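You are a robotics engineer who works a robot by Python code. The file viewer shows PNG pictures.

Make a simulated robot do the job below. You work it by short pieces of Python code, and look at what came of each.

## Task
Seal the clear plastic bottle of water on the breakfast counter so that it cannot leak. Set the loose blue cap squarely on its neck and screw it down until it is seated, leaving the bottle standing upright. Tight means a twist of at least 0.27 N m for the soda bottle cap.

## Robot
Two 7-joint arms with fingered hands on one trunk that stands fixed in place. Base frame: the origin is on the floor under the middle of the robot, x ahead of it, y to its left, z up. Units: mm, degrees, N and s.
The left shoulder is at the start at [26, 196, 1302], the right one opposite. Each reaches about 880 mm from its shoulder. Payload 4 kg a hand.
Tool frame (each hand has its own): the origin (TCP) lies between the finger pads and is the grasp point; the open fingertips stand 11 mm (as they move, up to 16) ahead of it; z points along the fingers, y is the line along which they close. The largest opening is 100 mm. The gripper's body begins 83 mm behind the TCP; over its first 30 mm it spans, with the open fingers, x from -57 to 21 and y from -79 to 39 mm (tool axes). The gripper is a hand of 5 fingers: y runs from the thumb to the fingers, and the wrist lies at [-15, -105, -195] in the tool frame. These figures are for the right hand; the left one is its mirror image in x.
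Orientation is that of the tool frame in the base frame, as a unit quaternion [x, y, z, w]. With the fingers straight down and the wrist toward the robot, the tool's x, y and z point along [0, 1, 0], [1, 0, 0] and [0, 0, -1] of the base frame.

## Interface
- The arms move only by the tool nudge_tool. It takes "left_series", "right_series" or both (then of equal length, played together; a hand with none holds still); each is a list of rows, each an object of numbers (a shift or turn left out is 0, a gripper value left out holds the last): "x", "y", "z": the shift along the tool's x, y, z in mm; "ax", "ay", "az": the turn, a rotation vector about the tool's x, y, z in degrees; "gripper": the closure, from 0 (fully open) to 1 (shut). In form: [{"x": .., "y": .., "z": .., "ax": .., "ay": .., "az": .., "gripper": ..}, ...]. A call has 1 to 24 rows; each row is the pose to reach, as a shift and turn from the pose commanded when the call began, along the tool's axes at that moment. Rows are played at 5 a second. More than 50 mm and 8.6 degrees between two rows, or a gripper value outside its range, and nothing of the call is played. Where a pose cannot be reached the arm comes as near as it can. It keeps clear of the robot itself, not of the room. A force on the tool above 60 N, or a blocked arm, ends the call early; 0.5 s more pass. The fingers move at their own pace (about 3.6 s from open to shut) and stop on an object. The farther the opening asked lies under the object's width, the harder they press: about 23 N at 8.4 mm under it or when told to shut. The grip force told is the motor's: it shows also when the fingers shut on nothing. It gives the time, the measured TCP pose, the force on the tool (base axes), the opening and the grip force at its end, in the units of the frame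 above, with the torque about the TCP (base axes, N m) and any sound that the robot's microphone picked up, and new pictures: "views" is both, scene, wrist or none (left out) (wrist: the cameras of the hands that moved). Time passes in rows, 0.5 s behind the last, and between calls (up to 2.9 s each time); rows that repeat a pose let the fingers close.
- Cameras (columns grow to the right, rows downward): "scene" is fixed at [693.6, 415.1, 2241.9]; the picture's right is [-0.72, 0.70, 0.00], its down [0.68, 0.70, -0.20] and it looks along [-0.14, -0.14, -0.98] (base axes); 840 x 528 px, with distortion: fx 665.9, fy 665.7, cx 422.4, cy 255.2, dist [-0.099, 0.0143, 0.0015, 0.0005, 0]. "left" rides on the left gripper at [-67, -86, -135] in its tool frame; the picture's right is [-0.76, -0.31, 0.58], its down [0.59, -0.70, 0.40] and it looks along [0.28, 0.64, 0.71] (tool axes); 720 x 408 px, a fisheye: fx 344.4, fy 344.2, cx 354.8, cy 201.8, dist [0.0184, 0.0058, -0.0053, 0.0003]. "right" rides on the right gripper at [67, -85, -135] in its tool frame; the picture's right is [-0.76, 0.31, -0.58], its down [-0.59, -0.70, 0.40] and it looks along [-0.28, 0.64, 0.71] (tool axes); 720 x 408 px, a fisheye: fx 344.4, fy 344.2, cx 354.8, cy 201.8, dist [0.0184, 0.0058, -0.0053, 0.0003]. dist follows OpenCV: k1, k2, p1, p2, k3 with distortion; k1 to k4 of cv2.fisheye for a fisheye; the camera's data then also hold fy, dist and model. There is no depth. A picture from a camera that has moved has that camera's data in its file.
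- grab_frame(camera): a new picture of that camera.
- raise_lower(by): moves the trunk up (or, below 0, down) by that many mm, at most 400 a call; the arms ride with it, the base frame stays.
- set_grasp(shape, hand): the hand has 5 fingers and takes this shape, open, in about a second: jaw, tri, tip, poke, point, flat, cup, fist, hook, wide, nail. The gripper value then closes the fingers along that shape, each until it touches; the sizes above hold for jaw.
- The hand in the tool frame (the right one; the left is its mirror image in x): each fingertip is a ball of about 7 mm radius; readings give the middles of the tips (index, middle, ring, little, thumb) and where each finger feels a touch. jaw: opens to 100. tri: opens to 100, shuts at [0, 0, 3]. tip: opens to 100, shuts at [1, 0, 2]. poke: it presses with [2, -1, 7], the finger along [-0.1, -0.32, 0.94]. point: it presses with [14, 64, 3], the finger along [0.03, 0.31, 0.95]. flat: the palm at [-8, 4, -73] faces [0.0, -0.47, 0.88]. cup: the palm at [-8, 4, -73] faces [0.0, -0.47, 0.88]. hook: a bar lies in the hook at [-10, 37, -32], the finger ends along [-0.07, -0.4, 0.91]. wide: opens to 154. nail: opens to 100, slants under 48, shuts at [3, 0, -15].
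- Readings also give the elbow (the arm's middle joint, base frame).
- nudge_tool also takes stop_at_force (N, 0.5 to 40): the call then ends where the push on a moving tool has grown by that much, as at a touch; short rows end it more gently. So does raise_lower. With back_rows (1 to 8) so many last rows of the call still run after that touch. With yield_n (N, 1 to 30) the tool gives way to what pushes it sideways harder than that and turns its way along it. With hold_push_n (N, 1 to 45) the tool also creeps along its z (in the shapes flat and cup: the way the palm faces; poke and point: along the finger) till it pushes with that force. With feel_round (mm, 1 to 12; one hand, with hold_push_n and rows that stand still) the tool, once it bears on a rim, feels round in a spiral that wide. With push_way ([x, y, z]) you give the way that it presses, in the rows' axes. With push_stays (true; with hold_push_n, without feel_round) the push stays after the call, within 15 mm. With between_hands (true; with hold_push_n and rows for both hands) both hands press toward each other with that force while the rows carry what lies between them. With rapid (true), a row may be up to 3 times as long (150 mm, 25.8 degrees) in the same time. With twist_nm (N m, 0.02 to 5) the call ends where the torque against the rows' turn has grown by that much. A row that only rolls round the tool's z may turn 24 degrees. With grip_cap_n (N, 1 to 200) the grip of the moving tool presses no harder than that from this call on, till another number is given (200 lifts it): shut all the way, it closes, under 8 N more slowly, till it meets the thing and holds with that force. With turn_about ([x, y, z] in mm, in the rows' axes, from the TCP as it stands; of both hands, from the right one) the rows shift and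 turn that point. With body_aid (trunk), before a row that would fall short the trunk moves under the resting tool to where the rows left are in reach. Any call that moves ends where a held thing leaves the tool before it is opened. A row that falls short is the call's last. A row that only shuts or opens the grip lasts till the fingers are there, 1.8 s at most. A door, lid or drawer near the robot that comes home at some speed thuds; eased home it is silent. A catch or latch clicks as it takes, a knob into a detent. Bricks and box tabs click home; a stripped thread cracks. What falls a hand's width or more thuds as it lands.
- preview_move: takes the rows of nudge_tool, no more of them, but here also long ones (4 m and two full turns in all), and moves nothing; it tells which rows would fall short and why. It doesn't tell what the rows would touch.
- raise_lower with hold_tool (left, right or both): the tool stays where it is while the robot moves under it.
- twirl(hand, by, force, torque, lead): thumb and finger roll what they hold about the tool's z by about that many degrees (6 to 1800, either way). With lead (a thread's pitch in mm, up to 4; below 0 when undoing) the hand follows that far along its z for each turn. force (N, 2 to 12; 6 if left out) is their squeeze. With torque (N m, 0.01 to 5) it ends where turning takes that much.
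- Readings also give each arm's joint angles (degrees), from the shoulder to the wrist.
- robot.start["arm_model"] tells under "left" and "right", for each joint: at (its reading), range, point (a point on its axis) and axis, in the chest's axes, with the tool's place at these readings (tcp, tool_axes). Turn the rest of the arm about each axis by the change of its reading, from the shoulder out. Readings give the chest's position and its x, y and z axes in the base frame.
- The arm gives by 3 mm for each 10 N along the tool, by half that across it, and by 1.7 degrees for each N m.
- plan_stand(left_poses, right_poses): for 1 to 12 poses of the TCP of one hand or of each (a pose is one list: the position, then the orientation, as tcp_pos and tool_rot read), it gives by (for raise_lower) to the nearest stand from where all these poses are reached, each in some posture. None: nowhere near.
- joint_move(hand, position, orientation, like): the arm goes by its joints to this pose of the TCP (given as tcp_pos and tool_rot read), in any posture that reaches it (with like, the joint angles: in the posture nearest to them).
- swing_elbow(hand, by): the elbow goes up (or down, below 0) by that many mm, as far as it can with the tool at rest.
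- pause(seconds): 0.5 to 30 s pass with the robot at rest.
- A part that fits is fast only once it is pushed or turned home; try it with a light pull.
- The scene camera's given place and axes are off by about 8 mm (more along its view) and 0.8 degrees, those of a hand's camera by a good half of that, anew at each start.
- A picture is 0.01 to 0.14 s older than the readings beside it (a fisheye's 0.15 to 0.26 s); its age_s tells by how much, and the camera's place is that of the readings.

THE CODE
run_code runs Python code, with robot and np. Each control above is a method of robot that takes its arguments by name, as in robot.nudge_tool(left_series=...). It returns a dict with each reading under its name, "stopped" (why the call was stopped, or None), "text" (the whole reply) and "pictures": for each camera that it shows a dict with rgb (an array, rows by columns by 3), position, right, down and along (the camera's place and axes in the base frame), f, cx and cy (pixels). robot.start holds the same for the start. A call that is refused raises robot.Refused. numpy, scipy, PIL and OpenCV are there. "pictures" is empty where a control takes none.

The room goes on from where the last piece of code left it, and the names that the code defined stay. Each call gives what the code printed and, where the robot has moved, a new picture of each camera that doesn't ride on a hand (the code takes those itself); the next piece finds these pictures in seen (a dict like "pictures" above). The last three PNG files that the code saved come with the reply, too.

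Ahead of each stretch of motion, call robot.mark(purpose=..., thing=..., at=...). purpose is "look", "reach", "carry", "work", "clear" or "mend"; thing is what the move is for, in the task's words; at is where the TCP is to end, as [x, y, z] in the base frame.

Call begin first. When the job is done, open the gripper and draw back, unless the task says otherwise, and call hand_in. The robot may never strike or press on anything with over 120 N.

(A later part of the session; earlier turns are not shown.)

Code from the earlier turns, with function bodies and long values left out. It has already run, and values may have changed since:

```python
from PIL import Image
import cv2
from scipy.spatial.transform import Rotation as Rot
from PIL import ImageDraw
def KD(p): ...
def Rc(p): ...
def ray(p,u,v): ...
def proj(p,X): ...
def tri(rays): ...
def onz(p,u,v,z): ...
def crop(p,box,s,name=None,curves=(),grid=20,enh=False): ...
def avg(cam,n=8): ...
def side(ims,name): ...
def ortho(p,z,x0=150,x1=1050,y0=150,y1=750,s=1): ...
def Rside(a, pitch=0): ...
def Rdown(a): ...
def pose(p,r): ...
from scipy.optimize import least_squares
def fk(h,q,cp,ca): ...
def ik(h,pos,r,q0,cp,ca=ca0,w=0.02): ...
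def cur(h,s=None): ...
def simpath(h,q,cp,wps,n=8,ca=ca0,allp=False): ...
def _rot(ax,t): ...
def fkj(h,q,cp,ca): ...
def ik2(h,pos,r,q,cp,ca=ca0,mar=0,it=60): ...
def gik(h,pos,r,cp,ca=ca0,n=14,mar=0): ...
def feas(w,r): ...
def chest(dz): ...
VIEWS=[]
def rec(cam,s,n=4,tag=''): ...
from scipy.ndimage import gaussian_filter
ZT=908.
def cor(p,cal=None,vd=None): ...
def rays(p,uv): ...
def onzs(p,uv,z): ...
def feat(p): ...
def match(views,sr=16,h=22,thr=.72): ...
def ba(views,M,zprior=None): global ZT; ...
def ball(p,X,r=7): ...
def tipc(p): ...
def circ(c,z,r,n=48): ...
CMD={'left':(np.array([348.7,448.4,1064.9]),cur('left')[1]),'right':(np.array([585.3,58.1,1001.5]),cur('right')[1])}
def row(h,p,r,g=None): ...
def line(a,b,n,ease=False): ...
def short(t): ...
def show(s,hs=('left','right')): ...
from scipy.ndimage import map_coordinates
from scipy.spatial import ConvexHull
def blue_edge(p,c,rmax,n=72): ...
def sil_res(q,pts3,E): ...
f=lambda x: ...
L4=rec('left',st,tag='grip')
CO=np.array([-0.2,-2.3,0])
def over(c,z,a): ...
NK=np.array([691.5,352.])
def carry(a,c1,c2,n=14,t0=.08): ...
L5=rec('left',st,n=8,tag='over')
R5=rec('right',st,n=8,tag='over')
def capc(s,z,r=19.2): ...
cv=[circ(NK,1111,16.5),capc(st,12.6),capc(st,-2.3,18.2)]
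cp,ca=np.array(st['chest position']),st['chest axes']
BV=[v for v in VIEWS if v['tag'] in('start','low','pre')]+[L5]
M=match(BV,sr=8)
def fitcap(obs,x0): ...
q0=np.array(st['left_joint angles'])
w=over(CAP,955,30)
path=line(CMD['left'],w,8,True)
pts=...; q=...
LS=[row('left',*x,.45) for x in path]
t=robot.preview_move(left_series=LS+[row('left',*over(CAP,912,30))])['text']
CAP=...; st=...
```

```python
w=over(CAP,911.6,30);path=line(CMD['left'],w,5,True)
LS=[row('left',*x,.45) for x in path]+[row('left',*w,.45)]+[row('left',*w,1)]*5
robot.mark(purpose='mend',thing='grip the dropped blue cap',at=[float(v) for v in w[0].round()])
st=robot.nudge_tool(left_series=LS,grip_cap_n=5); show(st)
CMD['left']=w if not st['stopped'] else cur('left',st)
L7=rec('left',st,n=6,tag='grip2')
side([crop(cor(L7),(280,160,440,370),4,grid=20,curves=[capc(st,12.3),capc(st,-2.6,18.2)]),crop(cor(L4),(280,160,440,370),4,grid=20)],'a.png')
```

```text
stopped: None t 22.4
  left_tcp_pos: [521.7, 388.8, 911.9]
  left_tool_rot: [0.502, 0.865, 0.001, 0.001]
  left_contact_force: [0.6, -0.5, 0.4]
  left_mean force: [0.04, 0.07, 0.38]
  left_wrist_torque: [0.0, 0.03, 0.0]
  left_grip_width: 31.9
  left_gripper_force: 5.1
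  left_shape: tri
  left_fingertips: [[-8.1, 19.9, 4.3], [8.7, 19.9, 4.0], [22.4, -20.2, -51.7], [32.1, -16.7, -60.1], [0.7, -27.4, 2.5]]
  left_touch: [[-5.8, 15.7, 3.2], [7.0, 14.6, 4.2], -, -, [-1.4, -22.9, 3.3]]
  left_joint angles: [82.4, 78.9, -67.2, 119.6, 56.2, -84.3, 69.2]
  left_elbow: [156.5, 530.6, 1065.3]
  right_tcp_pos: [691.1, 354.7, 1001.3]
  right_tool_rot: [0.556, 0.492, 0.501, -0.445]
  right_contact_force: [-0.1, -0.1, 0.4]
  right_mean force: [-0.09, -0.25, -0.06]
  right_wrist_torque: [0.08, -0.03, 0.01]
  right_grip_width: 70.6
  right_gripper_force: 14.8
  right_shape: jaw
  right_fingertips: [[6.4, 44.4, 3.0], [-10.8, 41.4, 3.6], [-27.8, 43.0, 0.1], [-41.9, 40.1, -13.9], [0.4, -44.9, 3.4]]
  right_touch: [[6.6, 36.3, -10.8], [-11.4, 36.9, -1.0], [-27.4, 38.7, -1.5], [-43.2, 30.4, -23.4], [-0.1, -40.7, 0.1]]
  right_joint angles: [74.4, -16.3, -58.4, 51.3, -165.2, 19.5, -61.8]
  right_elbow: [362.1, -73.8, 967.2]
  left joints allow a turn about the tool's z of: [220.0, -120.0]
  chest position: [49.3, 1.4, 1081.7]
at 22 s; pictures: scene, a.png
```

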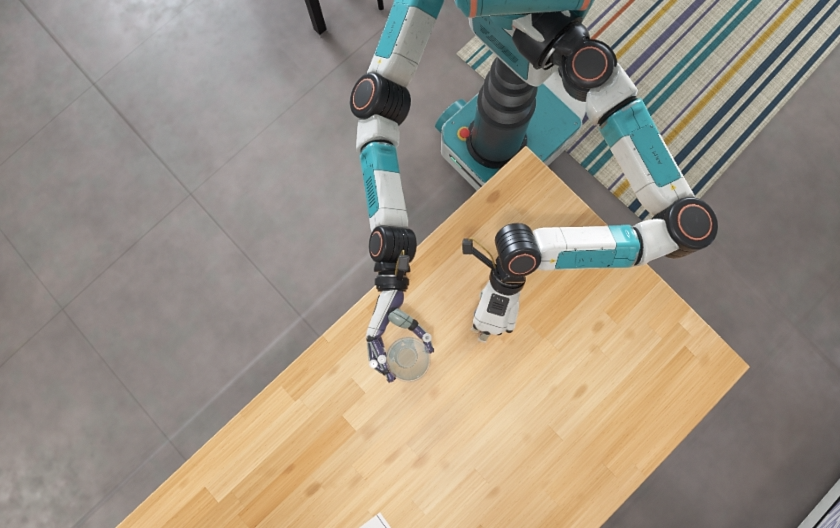

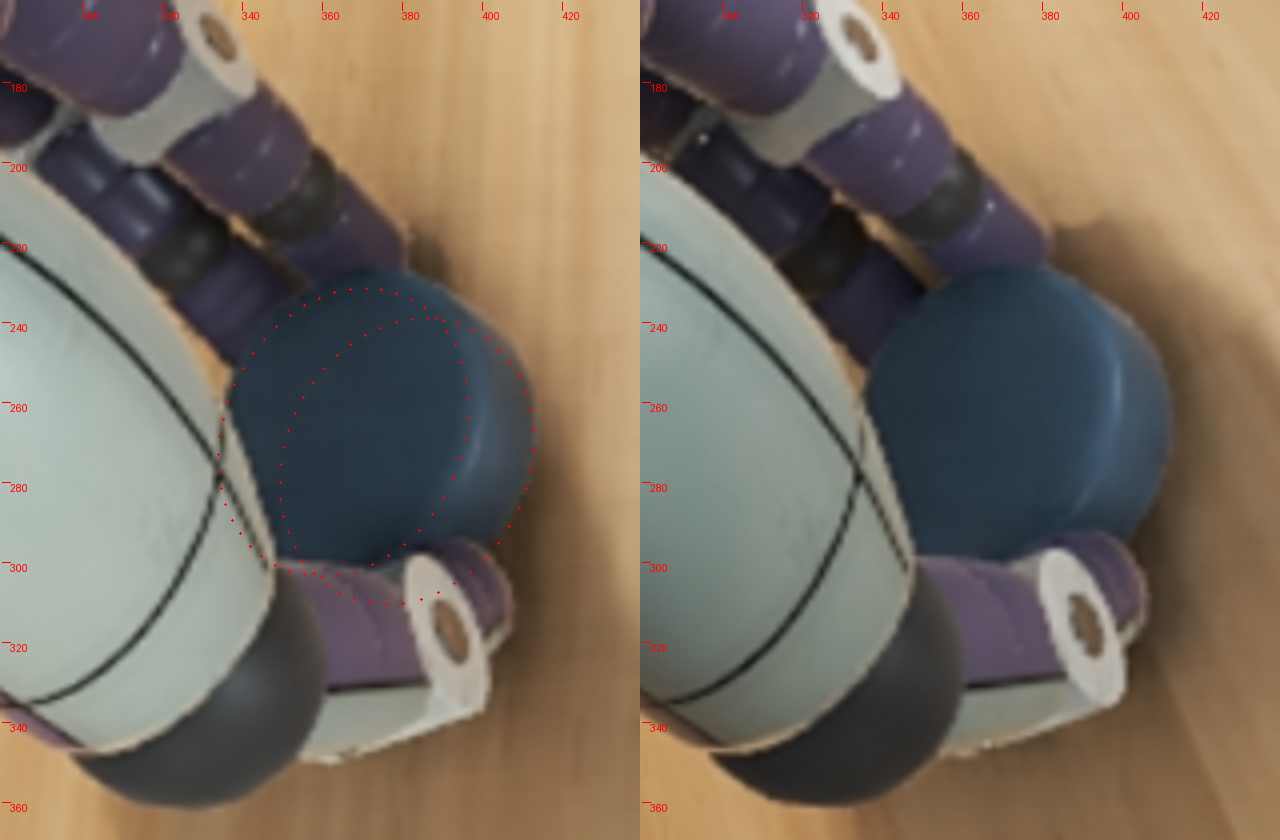

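```python
w=over(CAP,932,30);path=line(CMD['left'],w,4,True)
robot.mark(purpose='carry',thing='blue cap',at=[692,354,1138])
st=robot.nudge_tool(left_series=[row('left',*x) for x in path]); show(st,('left',))
CMD['left']=w if not st['stopped'] else cur('left',st)
L8=rec('left',st,n=3,tag='lift');L8b=avg('left',6);L8b=avg('left',3)
side([crop(L7,(310,190,430,330),4),crop(L8,(310,190,430,330),4),crop(L8b,(310,190,430,330),4)],'a.png')
```

```text
stopped: None t 23.5
  left_tcp_pos: [521.9, 388.2, 930.7]
  left_tool_rot: [0.502, 0.865, 0.001, 0.001]
  left_contact_force: [-0.4, 0.3, 0.4]
  left_wrist_torque: [0.02, -0.01, 0.01]
  left_grip_width: 31.8
  left_gripper_force: 5.2
  left_shape: tri
  left_fingertips: [[-8.1, 19.9, 4.3], [8.7, 19.9, 4.0], [23.1, -18.9, -52.2], [32.1, -17.0, -61.0], [0.7, -27.4, 2.5]]
  left_touch: [[-5.7, 14.9, 3.8], [6.9, 14.8, 3.9], -, -, [-0.7, -22.0, 3.1]]
  left_joint angles: [84.2, 78.5, -65.6, 119.2, 58.1, -86.8, 67.7]
  left_elbow: [158.3, 528.1, 1068.1]
  left joints allow a turn about the tool's z of: [210.0, -120.0]
  chest position: [49.3, 1.4, 1081.7]
at 23 s; pictures: scene, a.png
```

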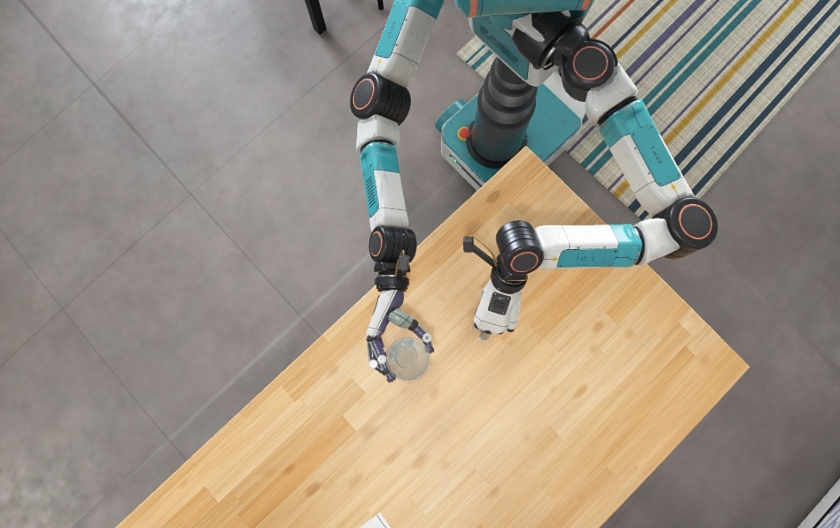

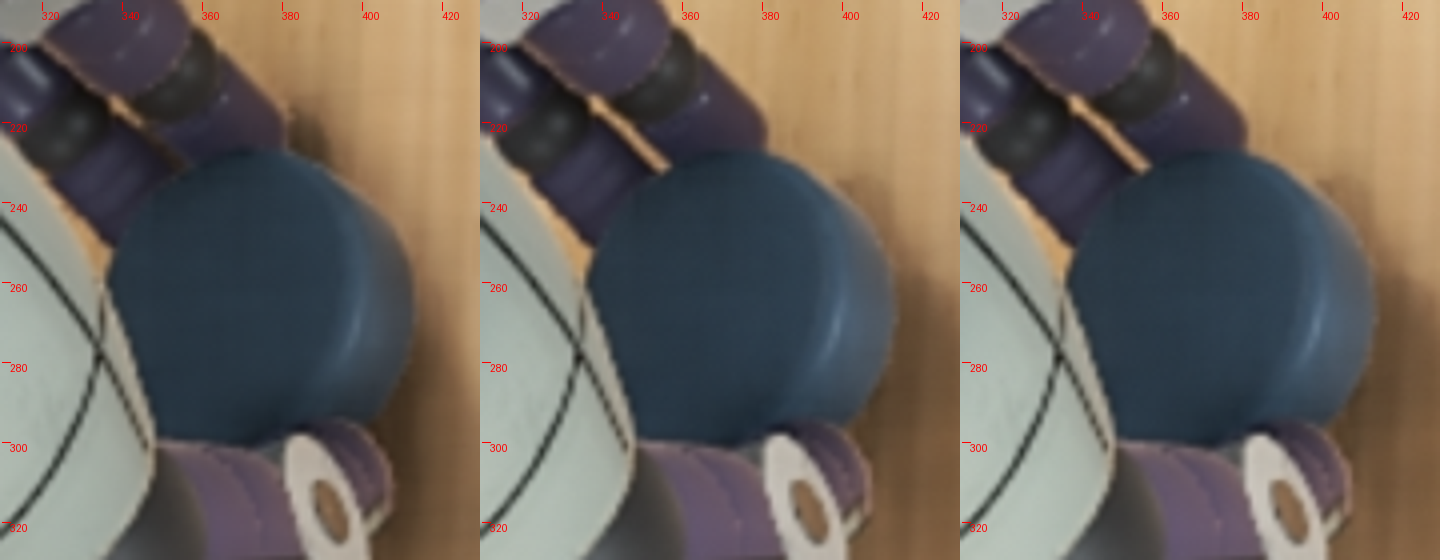

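```python
p0=CMD['left'][0];p3=over(NK,1135,68)[0];p1=p0+[0,0,150];p2=p3+[-150,25,35];path=[]
for s in np.linspace(0,1,21)[1:]:
    t=.3*s+.7*(3*s*s-2*s**3)
    path.append(((1-t)**3*p0+3*(1-t)**2*t*p1+3*(1-t)*t*t*p2+t**3*p3,Rdown(30+38*t*t)))
print([(int(np.linalg.norm(x[0][:2]-NK)),int(x[0][2])) for x in path])
LS=[row('left',*x) for x in path]
t=robot.preview_move(left_series=LS+[row('left',*over(NK,1110,b)) for b in (68,30,-10,-45)])['text'];print(short(t))
if t.startswith('every'):
    robot.mark(purpose='carry',thing='blue cap',at=[float(v) for v in p3.round()])
    st=robot.nudge_tool(left_series=LS); show(st)
    CMD['left']=path[-1] if not st['stopped'] else cur('left',st);print(CMD['left'][0],CMD['left'][1].as_quat())
    L9=rec('left',st,n=8,tag='over');R9=rec('right',st,n=8,tag='over')
    cv=[circ(NK,1111,16.5),capc(st,12.0),capc(st,-2.9,18.2)]
    crop(cor(L9),(300,180,480,380),5,'a.png',grid=20,curves=cv);crop(cor(R9),(90,20,260,200),6,'b.png',grid=20,curves=cv)
```

```text
[(173, 940), (173, 953), (173, 969), (172, 988), (171, 1008), (168, 1028), (164, 1049), (159, 1068), (152, 1086), (143, 1102), (132, 1116), (119, 1126), (104, 1134), (88, 1139), (71, 1142), (53, 1142), (36, 1141), (21, 1139), (8, 1136), (2, 1135)]
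every row is in reach
stopped: None t 28.5
  left_tcp_pos: [692.3, 353.8, 1135.2]
  left_tool_rot: [0.194, 0.981, 0.002, 0.001]
  left_contact_force: [-0.3, 1.1, -1.0]
  left_wrist_torque: [0.0, 0.0, 0.01]
  left_grip_width: 30.2
  left_gripper_force: 4.4
  left_shape: tri
  left_fingertips: [[-9.3, 20.1, 4.6], [7.5, 21.6, 4.0], [23.1, -18.9, -52.2], [32.1, -17.0, -61.0], [0.4, -28.5, 2.9]]
  left_touch: [[-7.1, 15.3, 5.4], [6.9, 15.1, 4.1], -, -, [0.6, -23.2, 4.1]]
  left_joint angles: [120.7, 29.8, -86.1, 49.8, 56.0, -108.5, 74.6]
  left_elbow: [347.6, 338.2, 1203.3]
  right_tcp_pos: [691.2, 354.9, 1001.2]
  right_tool_rot: [0.556, 0.492, 0.502, -0.444]
  right_contact_force: [0.0, 0.3, 0.2]
  right_wrist_torque: [0.03, -0.08, -0.02]
  right_grip_width: 70.6
  right_gripper_force: 15.0
  right_shape: jaw
  right_fingertips: [[6.3, 45.2, 2.4], [-10.8, 41.4, 3.6], [-27.4, 43.4, 0.3], [-42.8, 49.7, -19.4], [0.4, -44.9, 3.4]]
  right_touch: [[6.9, 36.1, -11.3], [-10.6, 36.9, -0.6], [-28.0, 38.3, -1.7], -, [-1.1, -40.2, 0.4]]
  right_joint angles: [74.6, -16.2, -58.9, 51.4, -165.5, 19.5, -60.9]
  right_elbow: [363.3, -77.1, 967.9]
  left joints allow a turn about the tool's z of: [110.0, -20.0]
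  chest position: [50.6, -0.6, 1082.4]
[ 692.17615839  354.20744418 1135.        ] [0.190809   0.98162718 0.         0.        ]
at 29 s; pictures: scene, a.png, b.png
```

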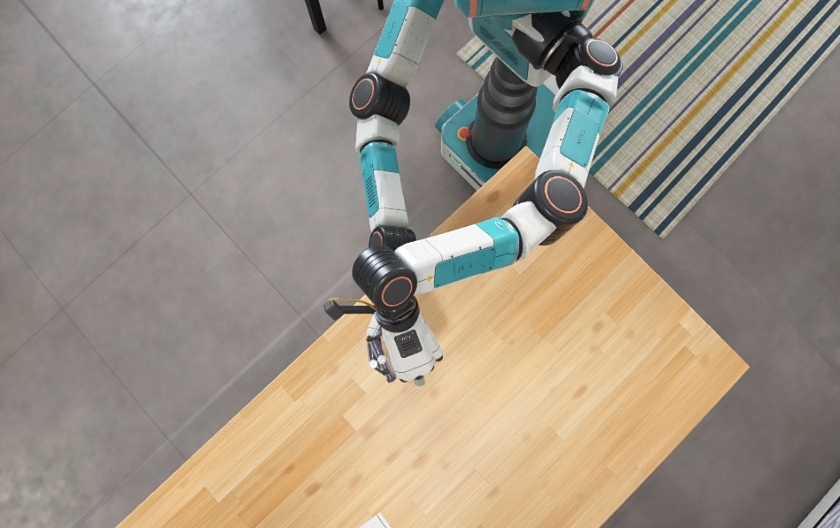

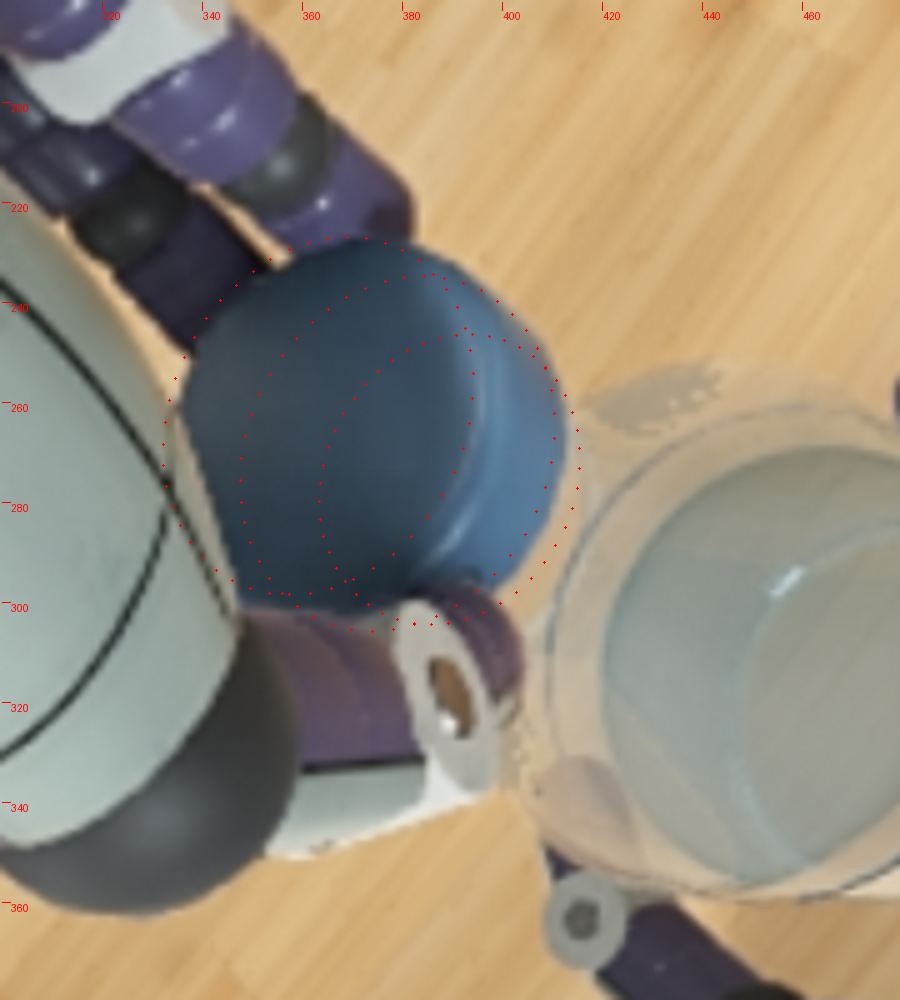

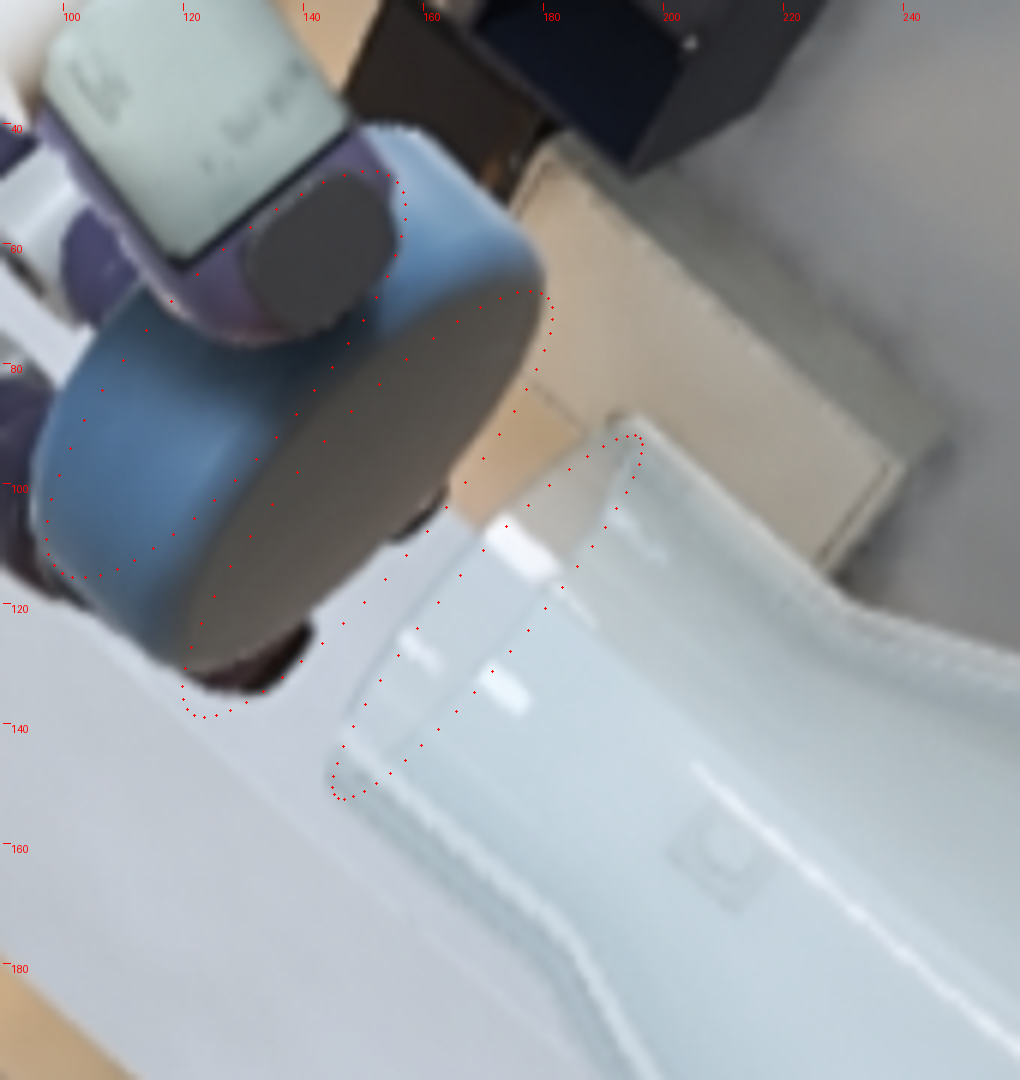

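```python
def vview(p,c,W=45,z0=1070,z1=1150,s=12,curves=(),gain=1):
    q=cor(p);d=np.array([c[0],c[1],0])-q['position'];d[2]=0;d/=np.linalg.norm(d);e=np.array([d[1],-d[0],0])
    us=np.arange(-W,W,1/s);zs=np.arange(z1,z0,-1/s);U,Z=np.meshgrid(us,zs)
    X=np.array([c[0],c[1],0])+U.reshape(-1,1)*e+Z.reshape(-1,1)*[0,0,1]
    uv=proj(q,X).reshape(U.shape+(2,)).astype(np.float32)
    a=cv2.remap(q['rgb'].astype(np.float32),uv[...,0],uv[...,1],cv2.INTER_CUBIC)
    if gain!=1: b=cv2.GaussianBlur(a,(0,0),2*s);a=b+(a-b)*gain
    im=Image.fromarray(a.clip(0,255).astype(np.uint8));dr=ImageDraw.Draw(im)
    for u in range(-W+5,W,5): dr.line([((u+W)*s,0),((u+W)*s,8)],fill=(255,0,0));dr.text(((u+W)*s,8),str(u),fill=(255,0,0))
    for z in range(z0+5,z1,5): dr.line([(0,(z1-z)*s),(8,(z1-z)*s)],fill=(255,0,0));dr.text((8,(z1-z)*s),str(z),fill=(255,0,0))
    o=q['position'];c3=np.array([c[0],c[1],0])
    for cv_ in curves:
        for X in cv_:
            Y=o+(X-o)*((c3-o)@d)/((X-o)@d);a_,b_=((Y-c3)@e+W)*s,(z1-Y[2])*s;dr.ellipse([a_-1,b_-1,a_+1,b_+1],fill=(255,0,0))
    return im,d,e
im,d,e=vview(R9,NK,gain=2.5);im.save('a.png');print(d,e,cor(R9)['position'],cor(L9)['position'])
p=dict(cor(L9));a=p['rgb'].astype(np.float32);b=cv2.GaussianBlur(a,(0,0),4);p['rgb']=(b+(a-b)*2.5).clip(0,255)
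crop(p,(320,200,540,390),6,'b.png',grid=10)
```

```text
[0.64683208 0.76263245 0.        ] [ 0.76263245 -0.64683208  0.        ] [ 593.54885655  236.5129633  1081.74784486] [ 714.90694055  249.14614293 1270.371853  ]
at 29 s; pictures: a.png, b.png
```

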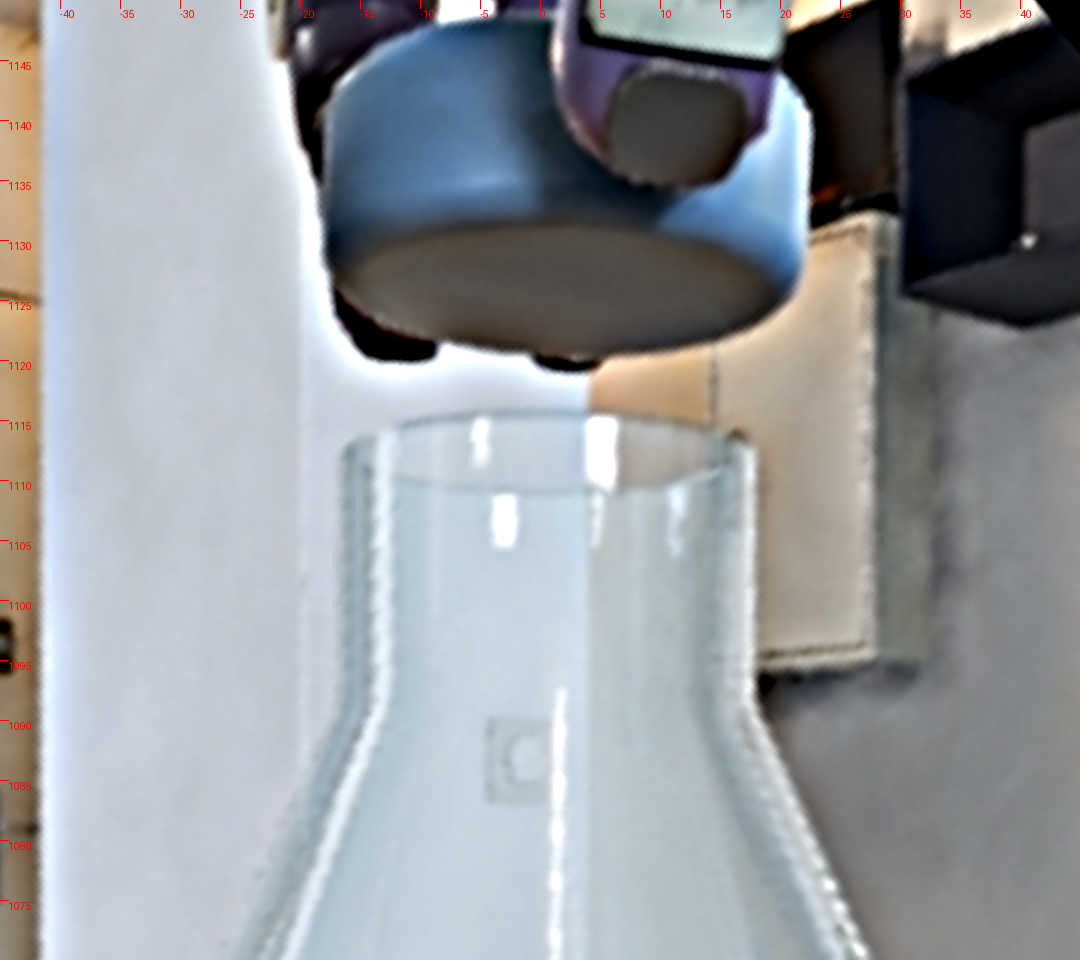

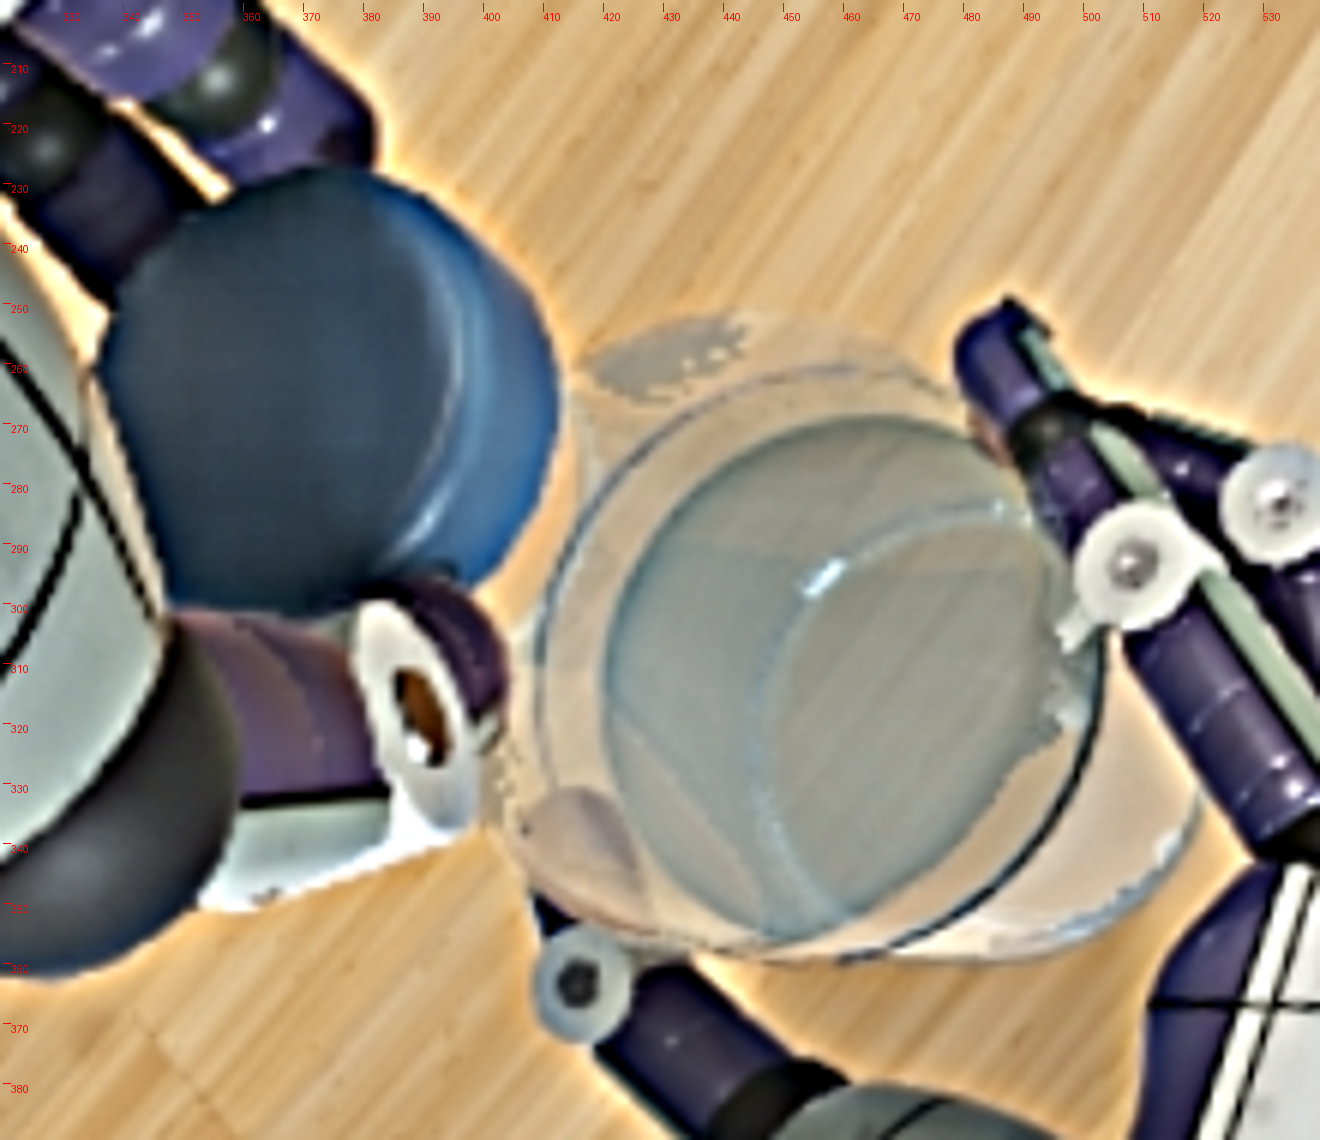

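```python
ql,qr=cor(L9),cor(R9)
px=lambda pts:np.array(pts,float)/6-.5+[320,200]
ring=px([(537,665),(543,600),(565,535),(605,470),(660,418),(730,383),(800,369),(860,368),(915,381),(1101,660),(1090,745),(1052,830),(990,897),(920,938),(850,958),(780,960),(690,940),(560,795),(543,735)])
water=px([(606,680),(615,605),(650,530),(710,465),(780,428),(860,416),(930,423),(620,770),(660,860),(720,920),(775,942)])
capE=px([(100,365),(112,310),(205,207),(228,195),(290,170),(335,166),(385,178),(430,200),(480,245),(520,290),(548,345),(559,400),(553,460),(532,520),(500,567),(270,611),(310,617)])
neckE=px([(579,450),(580,490),(570,540),(548,585),(520,617)])
for nm,E in (('ring',ring),('water',water)):
  for z in ((1006,1008) if nm=='ring' else (989,991)):
    X=onzs(ql,E,z);s=least_squares(lambda x:np.linalg.norm(X[:,:2]-x[:2],axis=1)-x[2],[691,352,40]);print(nm,z,s.x.round(2),s.fun.std().round(2))
dl=NK-ql['position'][:2];dl/=np.linalg.norm(dl);el=np.array([dl[1],-dl[0]]);print(dl,el)
def vp(pts): 
    pts=np.array(pts,float);return proj(qr,np.r_[NK,0]+np.outer(pts[:,0]/12-45,e)+np.outer(1150-pts[:,1]/12,[0,0,1]))
capR=vp([(325,150),(325,200),(328,255),(345,88),(400,45),(460,22),(520,16),(790,85),(811,140),(809,200),(803,265),(780,305),(720,338),(650,352),(500,350),(455,344)])
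def capm(x):
    Rr=Rot.from_rotvec(np.radians([x[3],x[4],0]));r=x[5];h=x[6];c=1.6
    pts=np.concatenate([circ([0,0],z,rr,90) for z,rr in((0,r-c),(.3*c,r-.3*c),(c,r),(h-c,r),(h-.3*c,r-.3*c),(h,r-c))]);return x[:3]+Rr.apply(pts)
def f(x):
    return np.r_[sil_res(ql,capm(x),capE)/.4,sil_res(qr,capm(x)+x[7:10],capR)/.4,x[7:10]/1.5,(x[6]-15.5)/.5]
s=least_squares(f,np.r_[NK,1124,0,0,19.5,15,0,0,0]);print('cap',s.x.round(2),s.fun.std().round(2));xc=s.x
sd=np.sqrt(np.diag(np.linalg.inv(s.jac.T@s.jac)));print(sd.round(2))
for z in (1110,1111,1112):
    X=onzs(ql,neckE,z);s2=least_squares(lambda x:np.linalg.norm(X[:,:2]-x[:2],axis=1)-16.9,[691,352]);print('neck',z,s2.x.round(2))
side([vview(R9,NK,W=30,z0=1085,s=10,curves=[capm(xc)[:90:2]+xc[7:10]])[0],crop(ql,(320,210,430,320),6,curves=[capm(xc)[-90::2],capm(xc)[180:270:2]])],'a.png')
```

```text
ring 1006 [689.45 349.39  40.94] 0.68
ring 1008 [689.64 348.63  40.63] 0.67
water 989 [689.49 349.09  38.34] 0.74
water 991 [689.67 348.38  38.07] 0.73
[-0.22190112  0.97506917] [0.97506917 0.22190112]
cap [ 6.92430e+02  3.51060e+02  1.12109e+03  2.16000e+00 -2.70000e-01
  1.88500e+01  1.57600e+01 -3.20000e+00 -4.71000e+00  1.93000e+00] 2.1
[0.18 0.7  1.01 0.48 0.5  0.14 0.22 0.81 0.43 1.26]
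neck 1110 [688.62 350.02]
neck 1111 [688.75 349.5 ]
neck 1112 [688.87 348.97]
at 29 s; pictures: a.png
```

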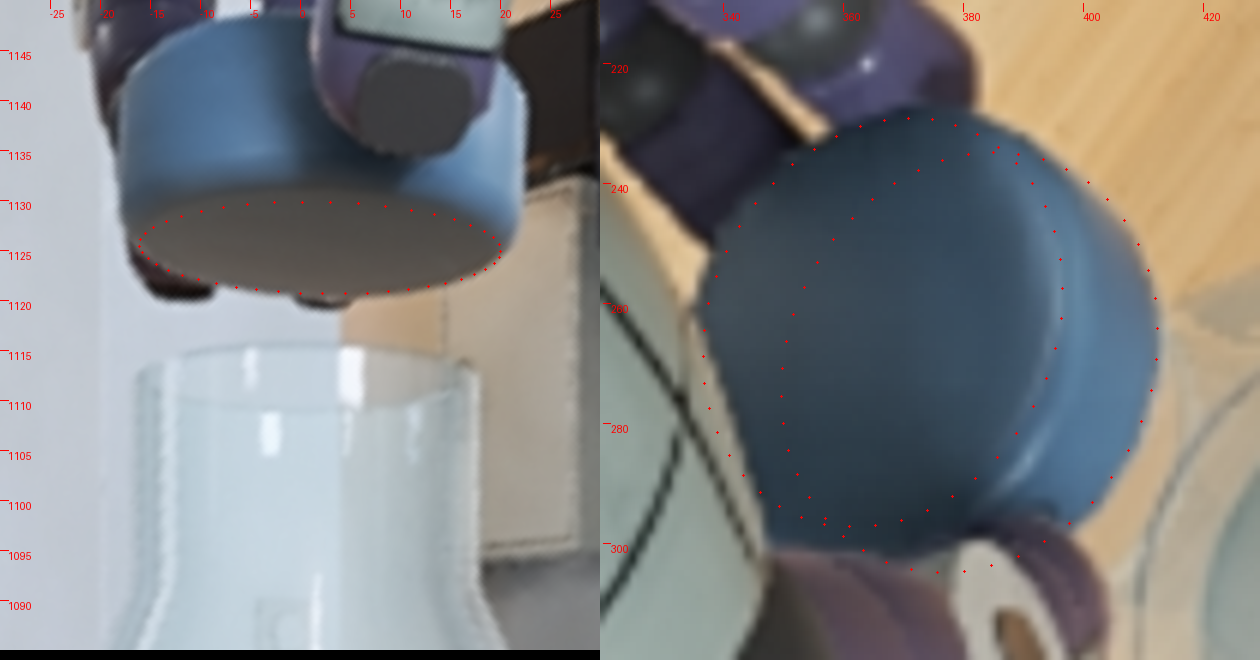

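```python
im,_,_=vview(L9,NK,W=55,z0=900,z1=1170,s=4,gain=2)
im2,_,_=vview(L9,NK,W=35,z0=1050,z1=1170,s=9,gain=2.5)
side([im,im2],'a.png')
im,_,_=vview(R9,NK,W=60,z0=950,z1=1150,s=5,gain=2);im.save('b.png')
def topv(p,z,c,W=50,s=8,curves=()):
    im=Image.fromarray(ortho(cor(p),z,c[0]-W,c[0]+W,c[1]-W,c[1]+W,s));dr=ImageDraw.Draw(im)
    for cv_ in curves:
        for X in cv_:
            a_,b_=(c[1]+W-X[1])*s,(c[0]+W-X[0])*s;dr.ellipse([a_-1,b_-1,a_+1,b_+1],fill=(255,0,0))
    return im
side([topv(L9,1007,NK,curves=[circ([689.5,349],0,40.8)]),topv(L9,1137,NK,W=30,s=12,curves=[circ([692.4,351],0,18.9)])],'c.png')
```

```text
at 29 s; pictures: a.png, b.png, c.png
```

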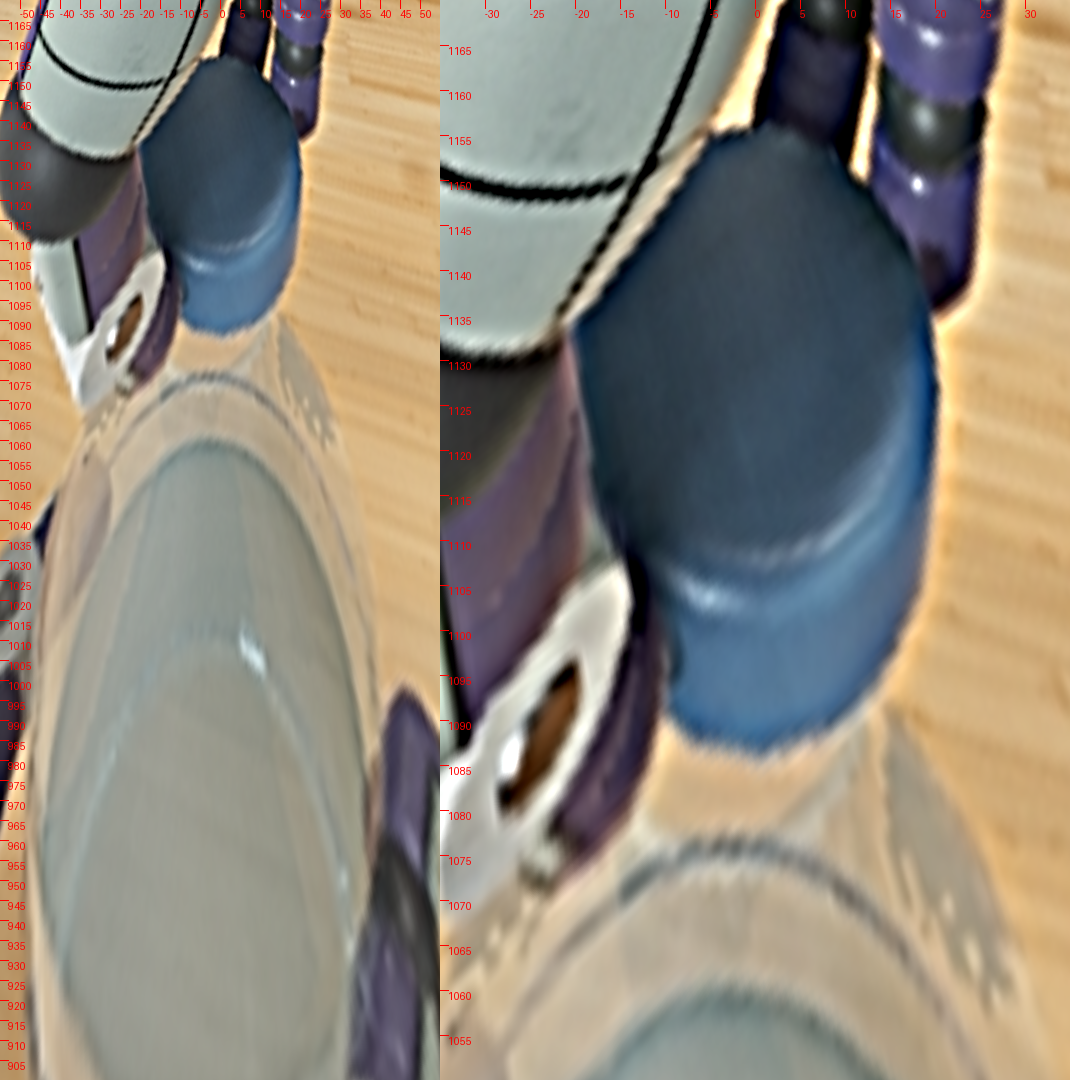

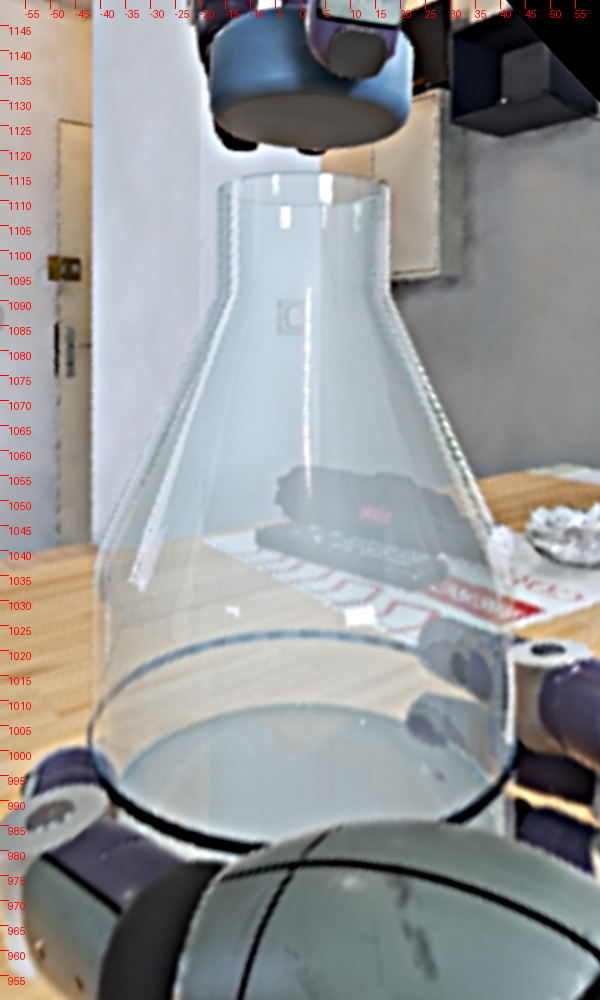

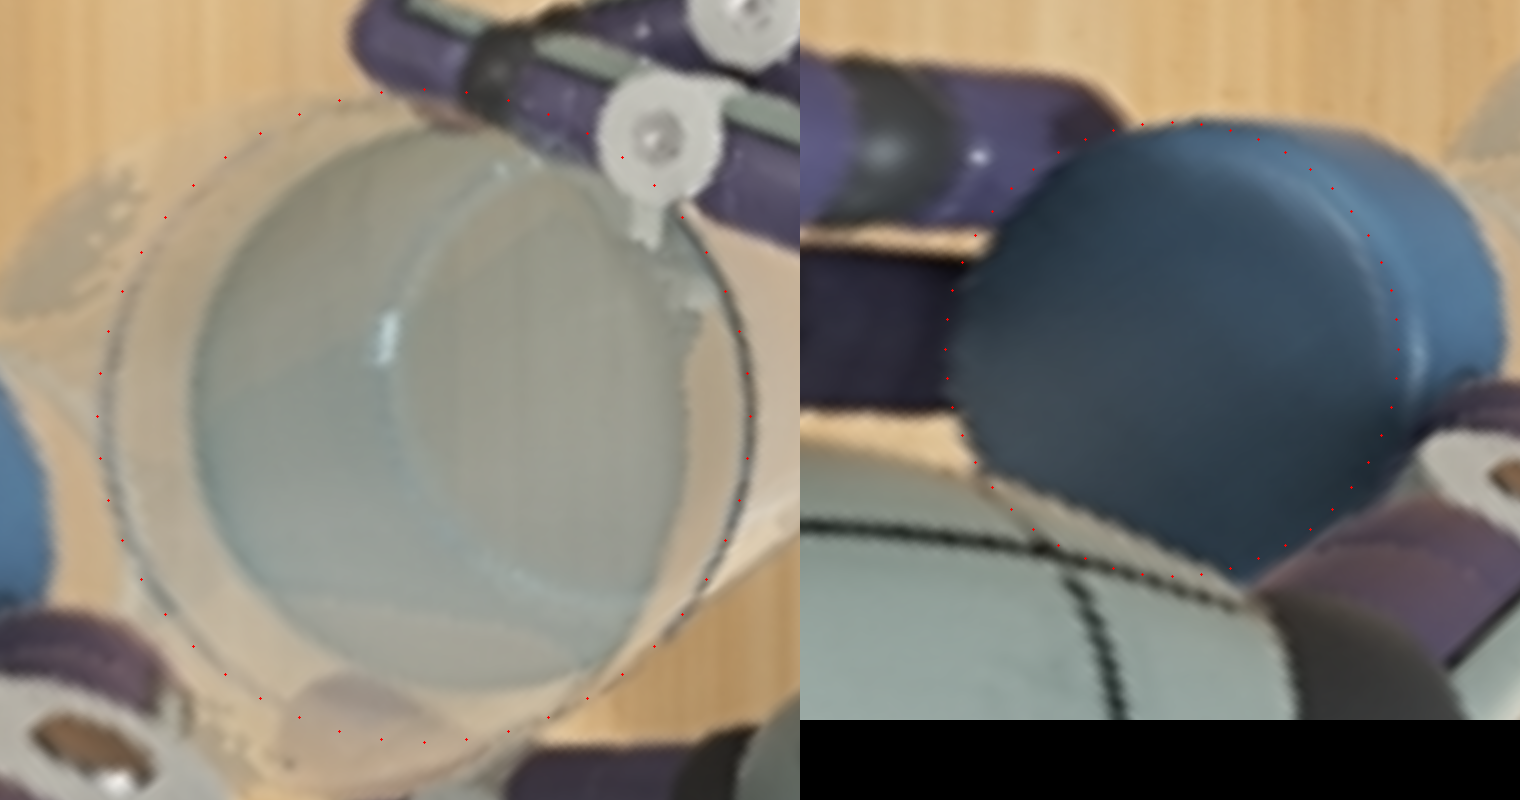

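```python
def samp(p,uv,ch):
    return map_coordinates(ch,[uv[:,1],uv[:,0]],order=3,mode='nearest')
def ringfit(p,z,c,r,mode,rng_=3.5,angs=None,fixr=False):
    q=cor(p);im=p['rgb'].astype(float);ch=im[...,0]-.5*im[...,2];pts=[]
    for t in (np.radians(np.arange(0,360,4)) if angs is None else np.radians(angs)):
        rr=np.arange(r-rng_,r+rng_,.05);X=np.c_[c[0]+rr*np.cos(t),c[1]+rr*np.sin(t),np.full(len(rr),z)]
        s=samp(p,proj(q,X),ch)
        if mode=='min': g=gaussian_filter(s,10,order=2,mode='nearest')
        elif mode=='up': g=gaussian_filter(s,8,order=1,mode='nearest')
        else: g=-gaussian_filter(s,8,order=1,mode='nearest')
        k=g.argmax()
        if 8<k<len(rr)-8: pts.append(X[k])
    X=np.array(pts);s=least_squares(lambda x:np.linalg.norm(X[:,:2]-x[:2],axis=1)-(r if fixr else x[2]),[c[0],c[1],r],loss='cauchy',f_scale=.25)
    return s.x,(abs(s.fun)<.4).sum(),len(X)
for nm,p in (('L',L9),('R',R9)):
    c=[689.5,349] if nm=='L' else [691.5,351.5]
    for z,r,m in ((1007,40.5,'min'),(990,38,'up')):
        x,n,N=ringfit(p,z,c,r,m);print(nm,z,x.round(2),n,N,'el',((x[:2]-NK)@el).round(2),'e',((x[:2]-NK)@e[:2]).round(2))
x,n,N=ringfit(L9,1111,[688.8,349.5],16.9,'down',rng_=2.5,angs=np.arange(-105,-35,3),fixr=True);print('neck',x.round(2),n,N,((x[:2]-NK)@el).round(2))
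def autoedge(p,pts3,w=4):
    q=cor(p);uv=proj(q,pts3);H=ConvexHull(uv);V=uv[H.vertices];V=np.r_[V,V[:1]];Ls=np.r_[0,np.cumsum(np.linalg.norm(np.diff(V,axis=0),axis=1))]
    ss=np.linspace(0,Ls[-1],100,endpoint=False);Pp=np.c_[np.interp(ss,Ls,V[:,0]),np.interp(ss,Ls,V[:,1])]
    T=np.roll(Pp,-1,0)-np.roll(Pp,1,0);Nn=np.c_[T[:,1],-T[:,0]];Nn/=np.linalg.norm(Nn,axis=1)[:,None]
    im=p['rgb'].astype(float);ch=im[...,0];out=[];bl=im[...,2]-im[...,0];gr=im[...,1]-im[...,0]
    for a,n in zip(Pp,Nn):
        t=np.arange(-w,w,.1);u=a+np.outer(t,n);g=gaussian_filter(samp(p,u,ch),5,order=1,mode='nearest');k=g.argmax()
        if 5<k<len(t)-5 and g[k]>1.5 and samp(p,(u[k]-2*n)[None],gr)[0]>-6:out.append(u[k])
    return np.array(out)
xc[5]=19.6
El=autoedge(L9,capm(xc));Er=autoedge(R9,capm(xc)+xc[7:10])
f=lambda x:np.r_[sil_res(ql,capm(x),El)/.3,sil_res(qr,capm(x)+x[7:10],Er)/.3,x[7:10]/1.5]
s=least_squares(f,xc,loss='soft_l1');xc=s.x;print('cap',xc.round(2),np.median(abs(s.fun)).round(2),'el',(xc[:2]-NK)@el,'e',(xc[:2]+xc[7:9]-NK)@e[:2])
def dots(im,box,s,E):
    d=ImageDraw.Draw(im)
    for u,v in E:
        a,b=(u-box[0]+.5)*s,(v-box[1]+.5)*s;d.ellipse([a-1.5,b-1.5,a+1.5,b+1.5],fill=(0,255,0))
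    return im
b1=(320,210,430,320);b2=(85,30,195,140)
side([dots(crop(ql,b1,6,curves=[capm(xc)[-90::2],capm(xc)[180:270:2]]),b1,6,El),dots(crop(qr,b2,6,curves=[capm(xc)[:90:2]+xc[7:10]]),b2,6,Er)],'a.png')
```

```text
L 1007 [689.11 348.51  40.19] 57 74 el -3.1 e 0.44
L 990 [689.09 349.    37.91] 60 88 el -3.02 e 0.1
R 1007 [692.22 352.21  41.36] 45 87 el 0.75 e 0.41
R 990 [692.39 352.89  39.09] 43 82 el 1.07 e 0.1
neck [688.49 349.61  16.9 ] 15 24 -3.47
cap [ 6.91840e+02  3.50280e+02  1.12241e+03  2.77000e+00  2.38000e+00
  1.90400e+01  1.56200e+01 -2.36000e+00 -2.50000e+00  8.60000e-01] 1.43 el -0.04655769179371502 e 1.1895710663815633
at 29 s; pictures: a.png
```

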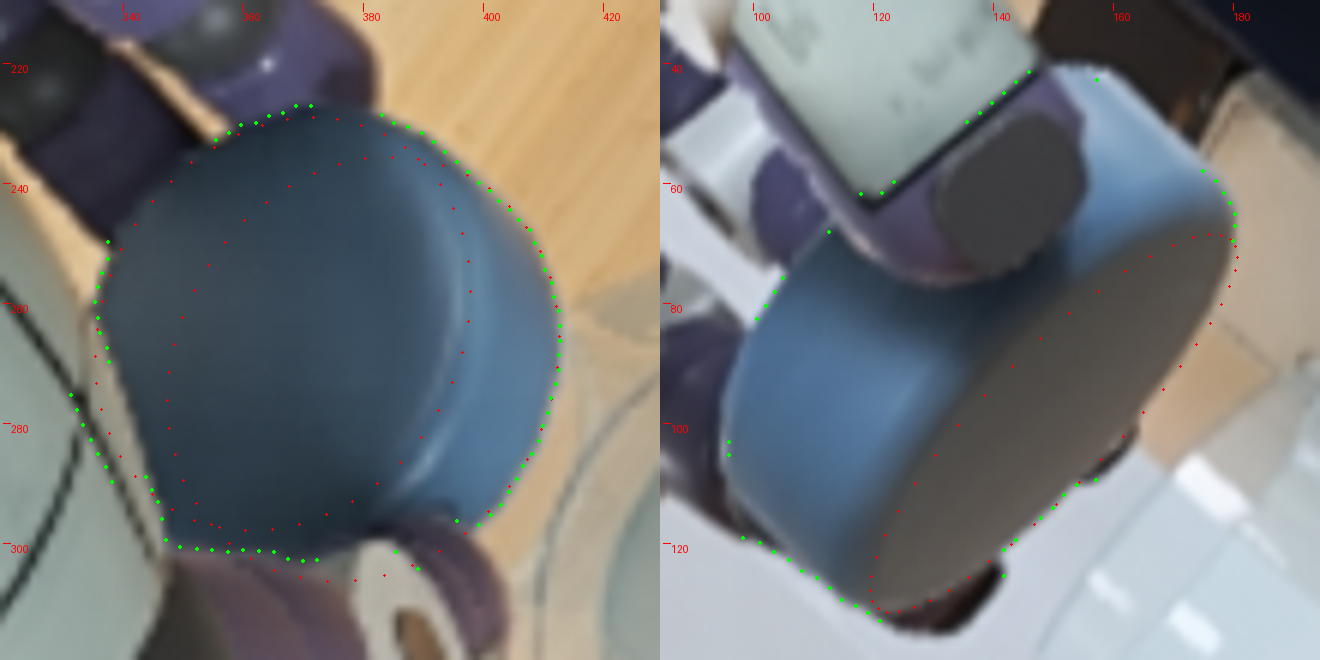

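```python
w=(CMD['left'][0]+[-2.9,-1.4,-9.5],CMD['left'][1]);path=line(CMD['left'],w,3,True)
robot.mark(purpose='carry',thing='blue cap onto the neck',at=[689,353,1112])
st=robot.nudge_tool(left_series=[row('left',*x) for x in path]); show(st,('left',))
CMD['left']=w if not st['stopped'] else cur('left',st)
def look(tag,gain=2):
    global LL,RR
    LL=rec('left',st,n=6,tag=tag);RR=rec('right',st,n=6,tag=tag)
    side([vview(RR,NK,W=35,z0=1075,z1=1145,s=11,gain=gain)[0],vview(LL,NL,W=35,z0=1065,z1=1145,s=10,gain=gain)[0]],'a.png')
    for z,r,m in ((1007,40.2,'min'),(990,38,'up')):
        x,n,N=ringfit(LL,z,NL,r,m);print('L',z,x.round(2),n,N)
NL=np.array([689.0,349.1])
look('rim')
```

```text
stopped: None t 29.5
  left_tcp_pos: [690.3, 352.6, 1126.5]
  left_tool_rot: [0.193, 0.981, 0.001, 0.001]
  left_contact_force: [-0.2, 0.2, 0.8]
  left_wrist_torque: [0.02, -0.04, -0.03]
  left_grip_width: 29.3
  left_gripper_force: 4.8
  left_shape: tri
  left_fingertips: [[-9.3, 20.1, 4.6], [9.4, 21.2, 3.9], [23.1, -18.9, -52.2], [32.1, -17.0, -61.0], [0.0, -28.1, 3.1]]
  left_touch: [[-7.2, 15.5, 5.3], [6.4, 15.2, 4.4], -, -, [-0.3, -21.5, 3.4]]
  left_joint angles: [119.8, 31.2, -85.7, 52.7, 56.0, -108.9, 76.4]
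  left_elbow: [347.9, 346.6, 1195.7]
  left joints allow a turn about the tool's z of: [110.0, -20.0]
  chest position: [50.7, -0.5, 1082.4]
L 1007 [689.56 348.79  39.99] 50 70
L 990 [689.46 349.22  37.76] 58 88
at 29 s; pictures: scene, a.png
```

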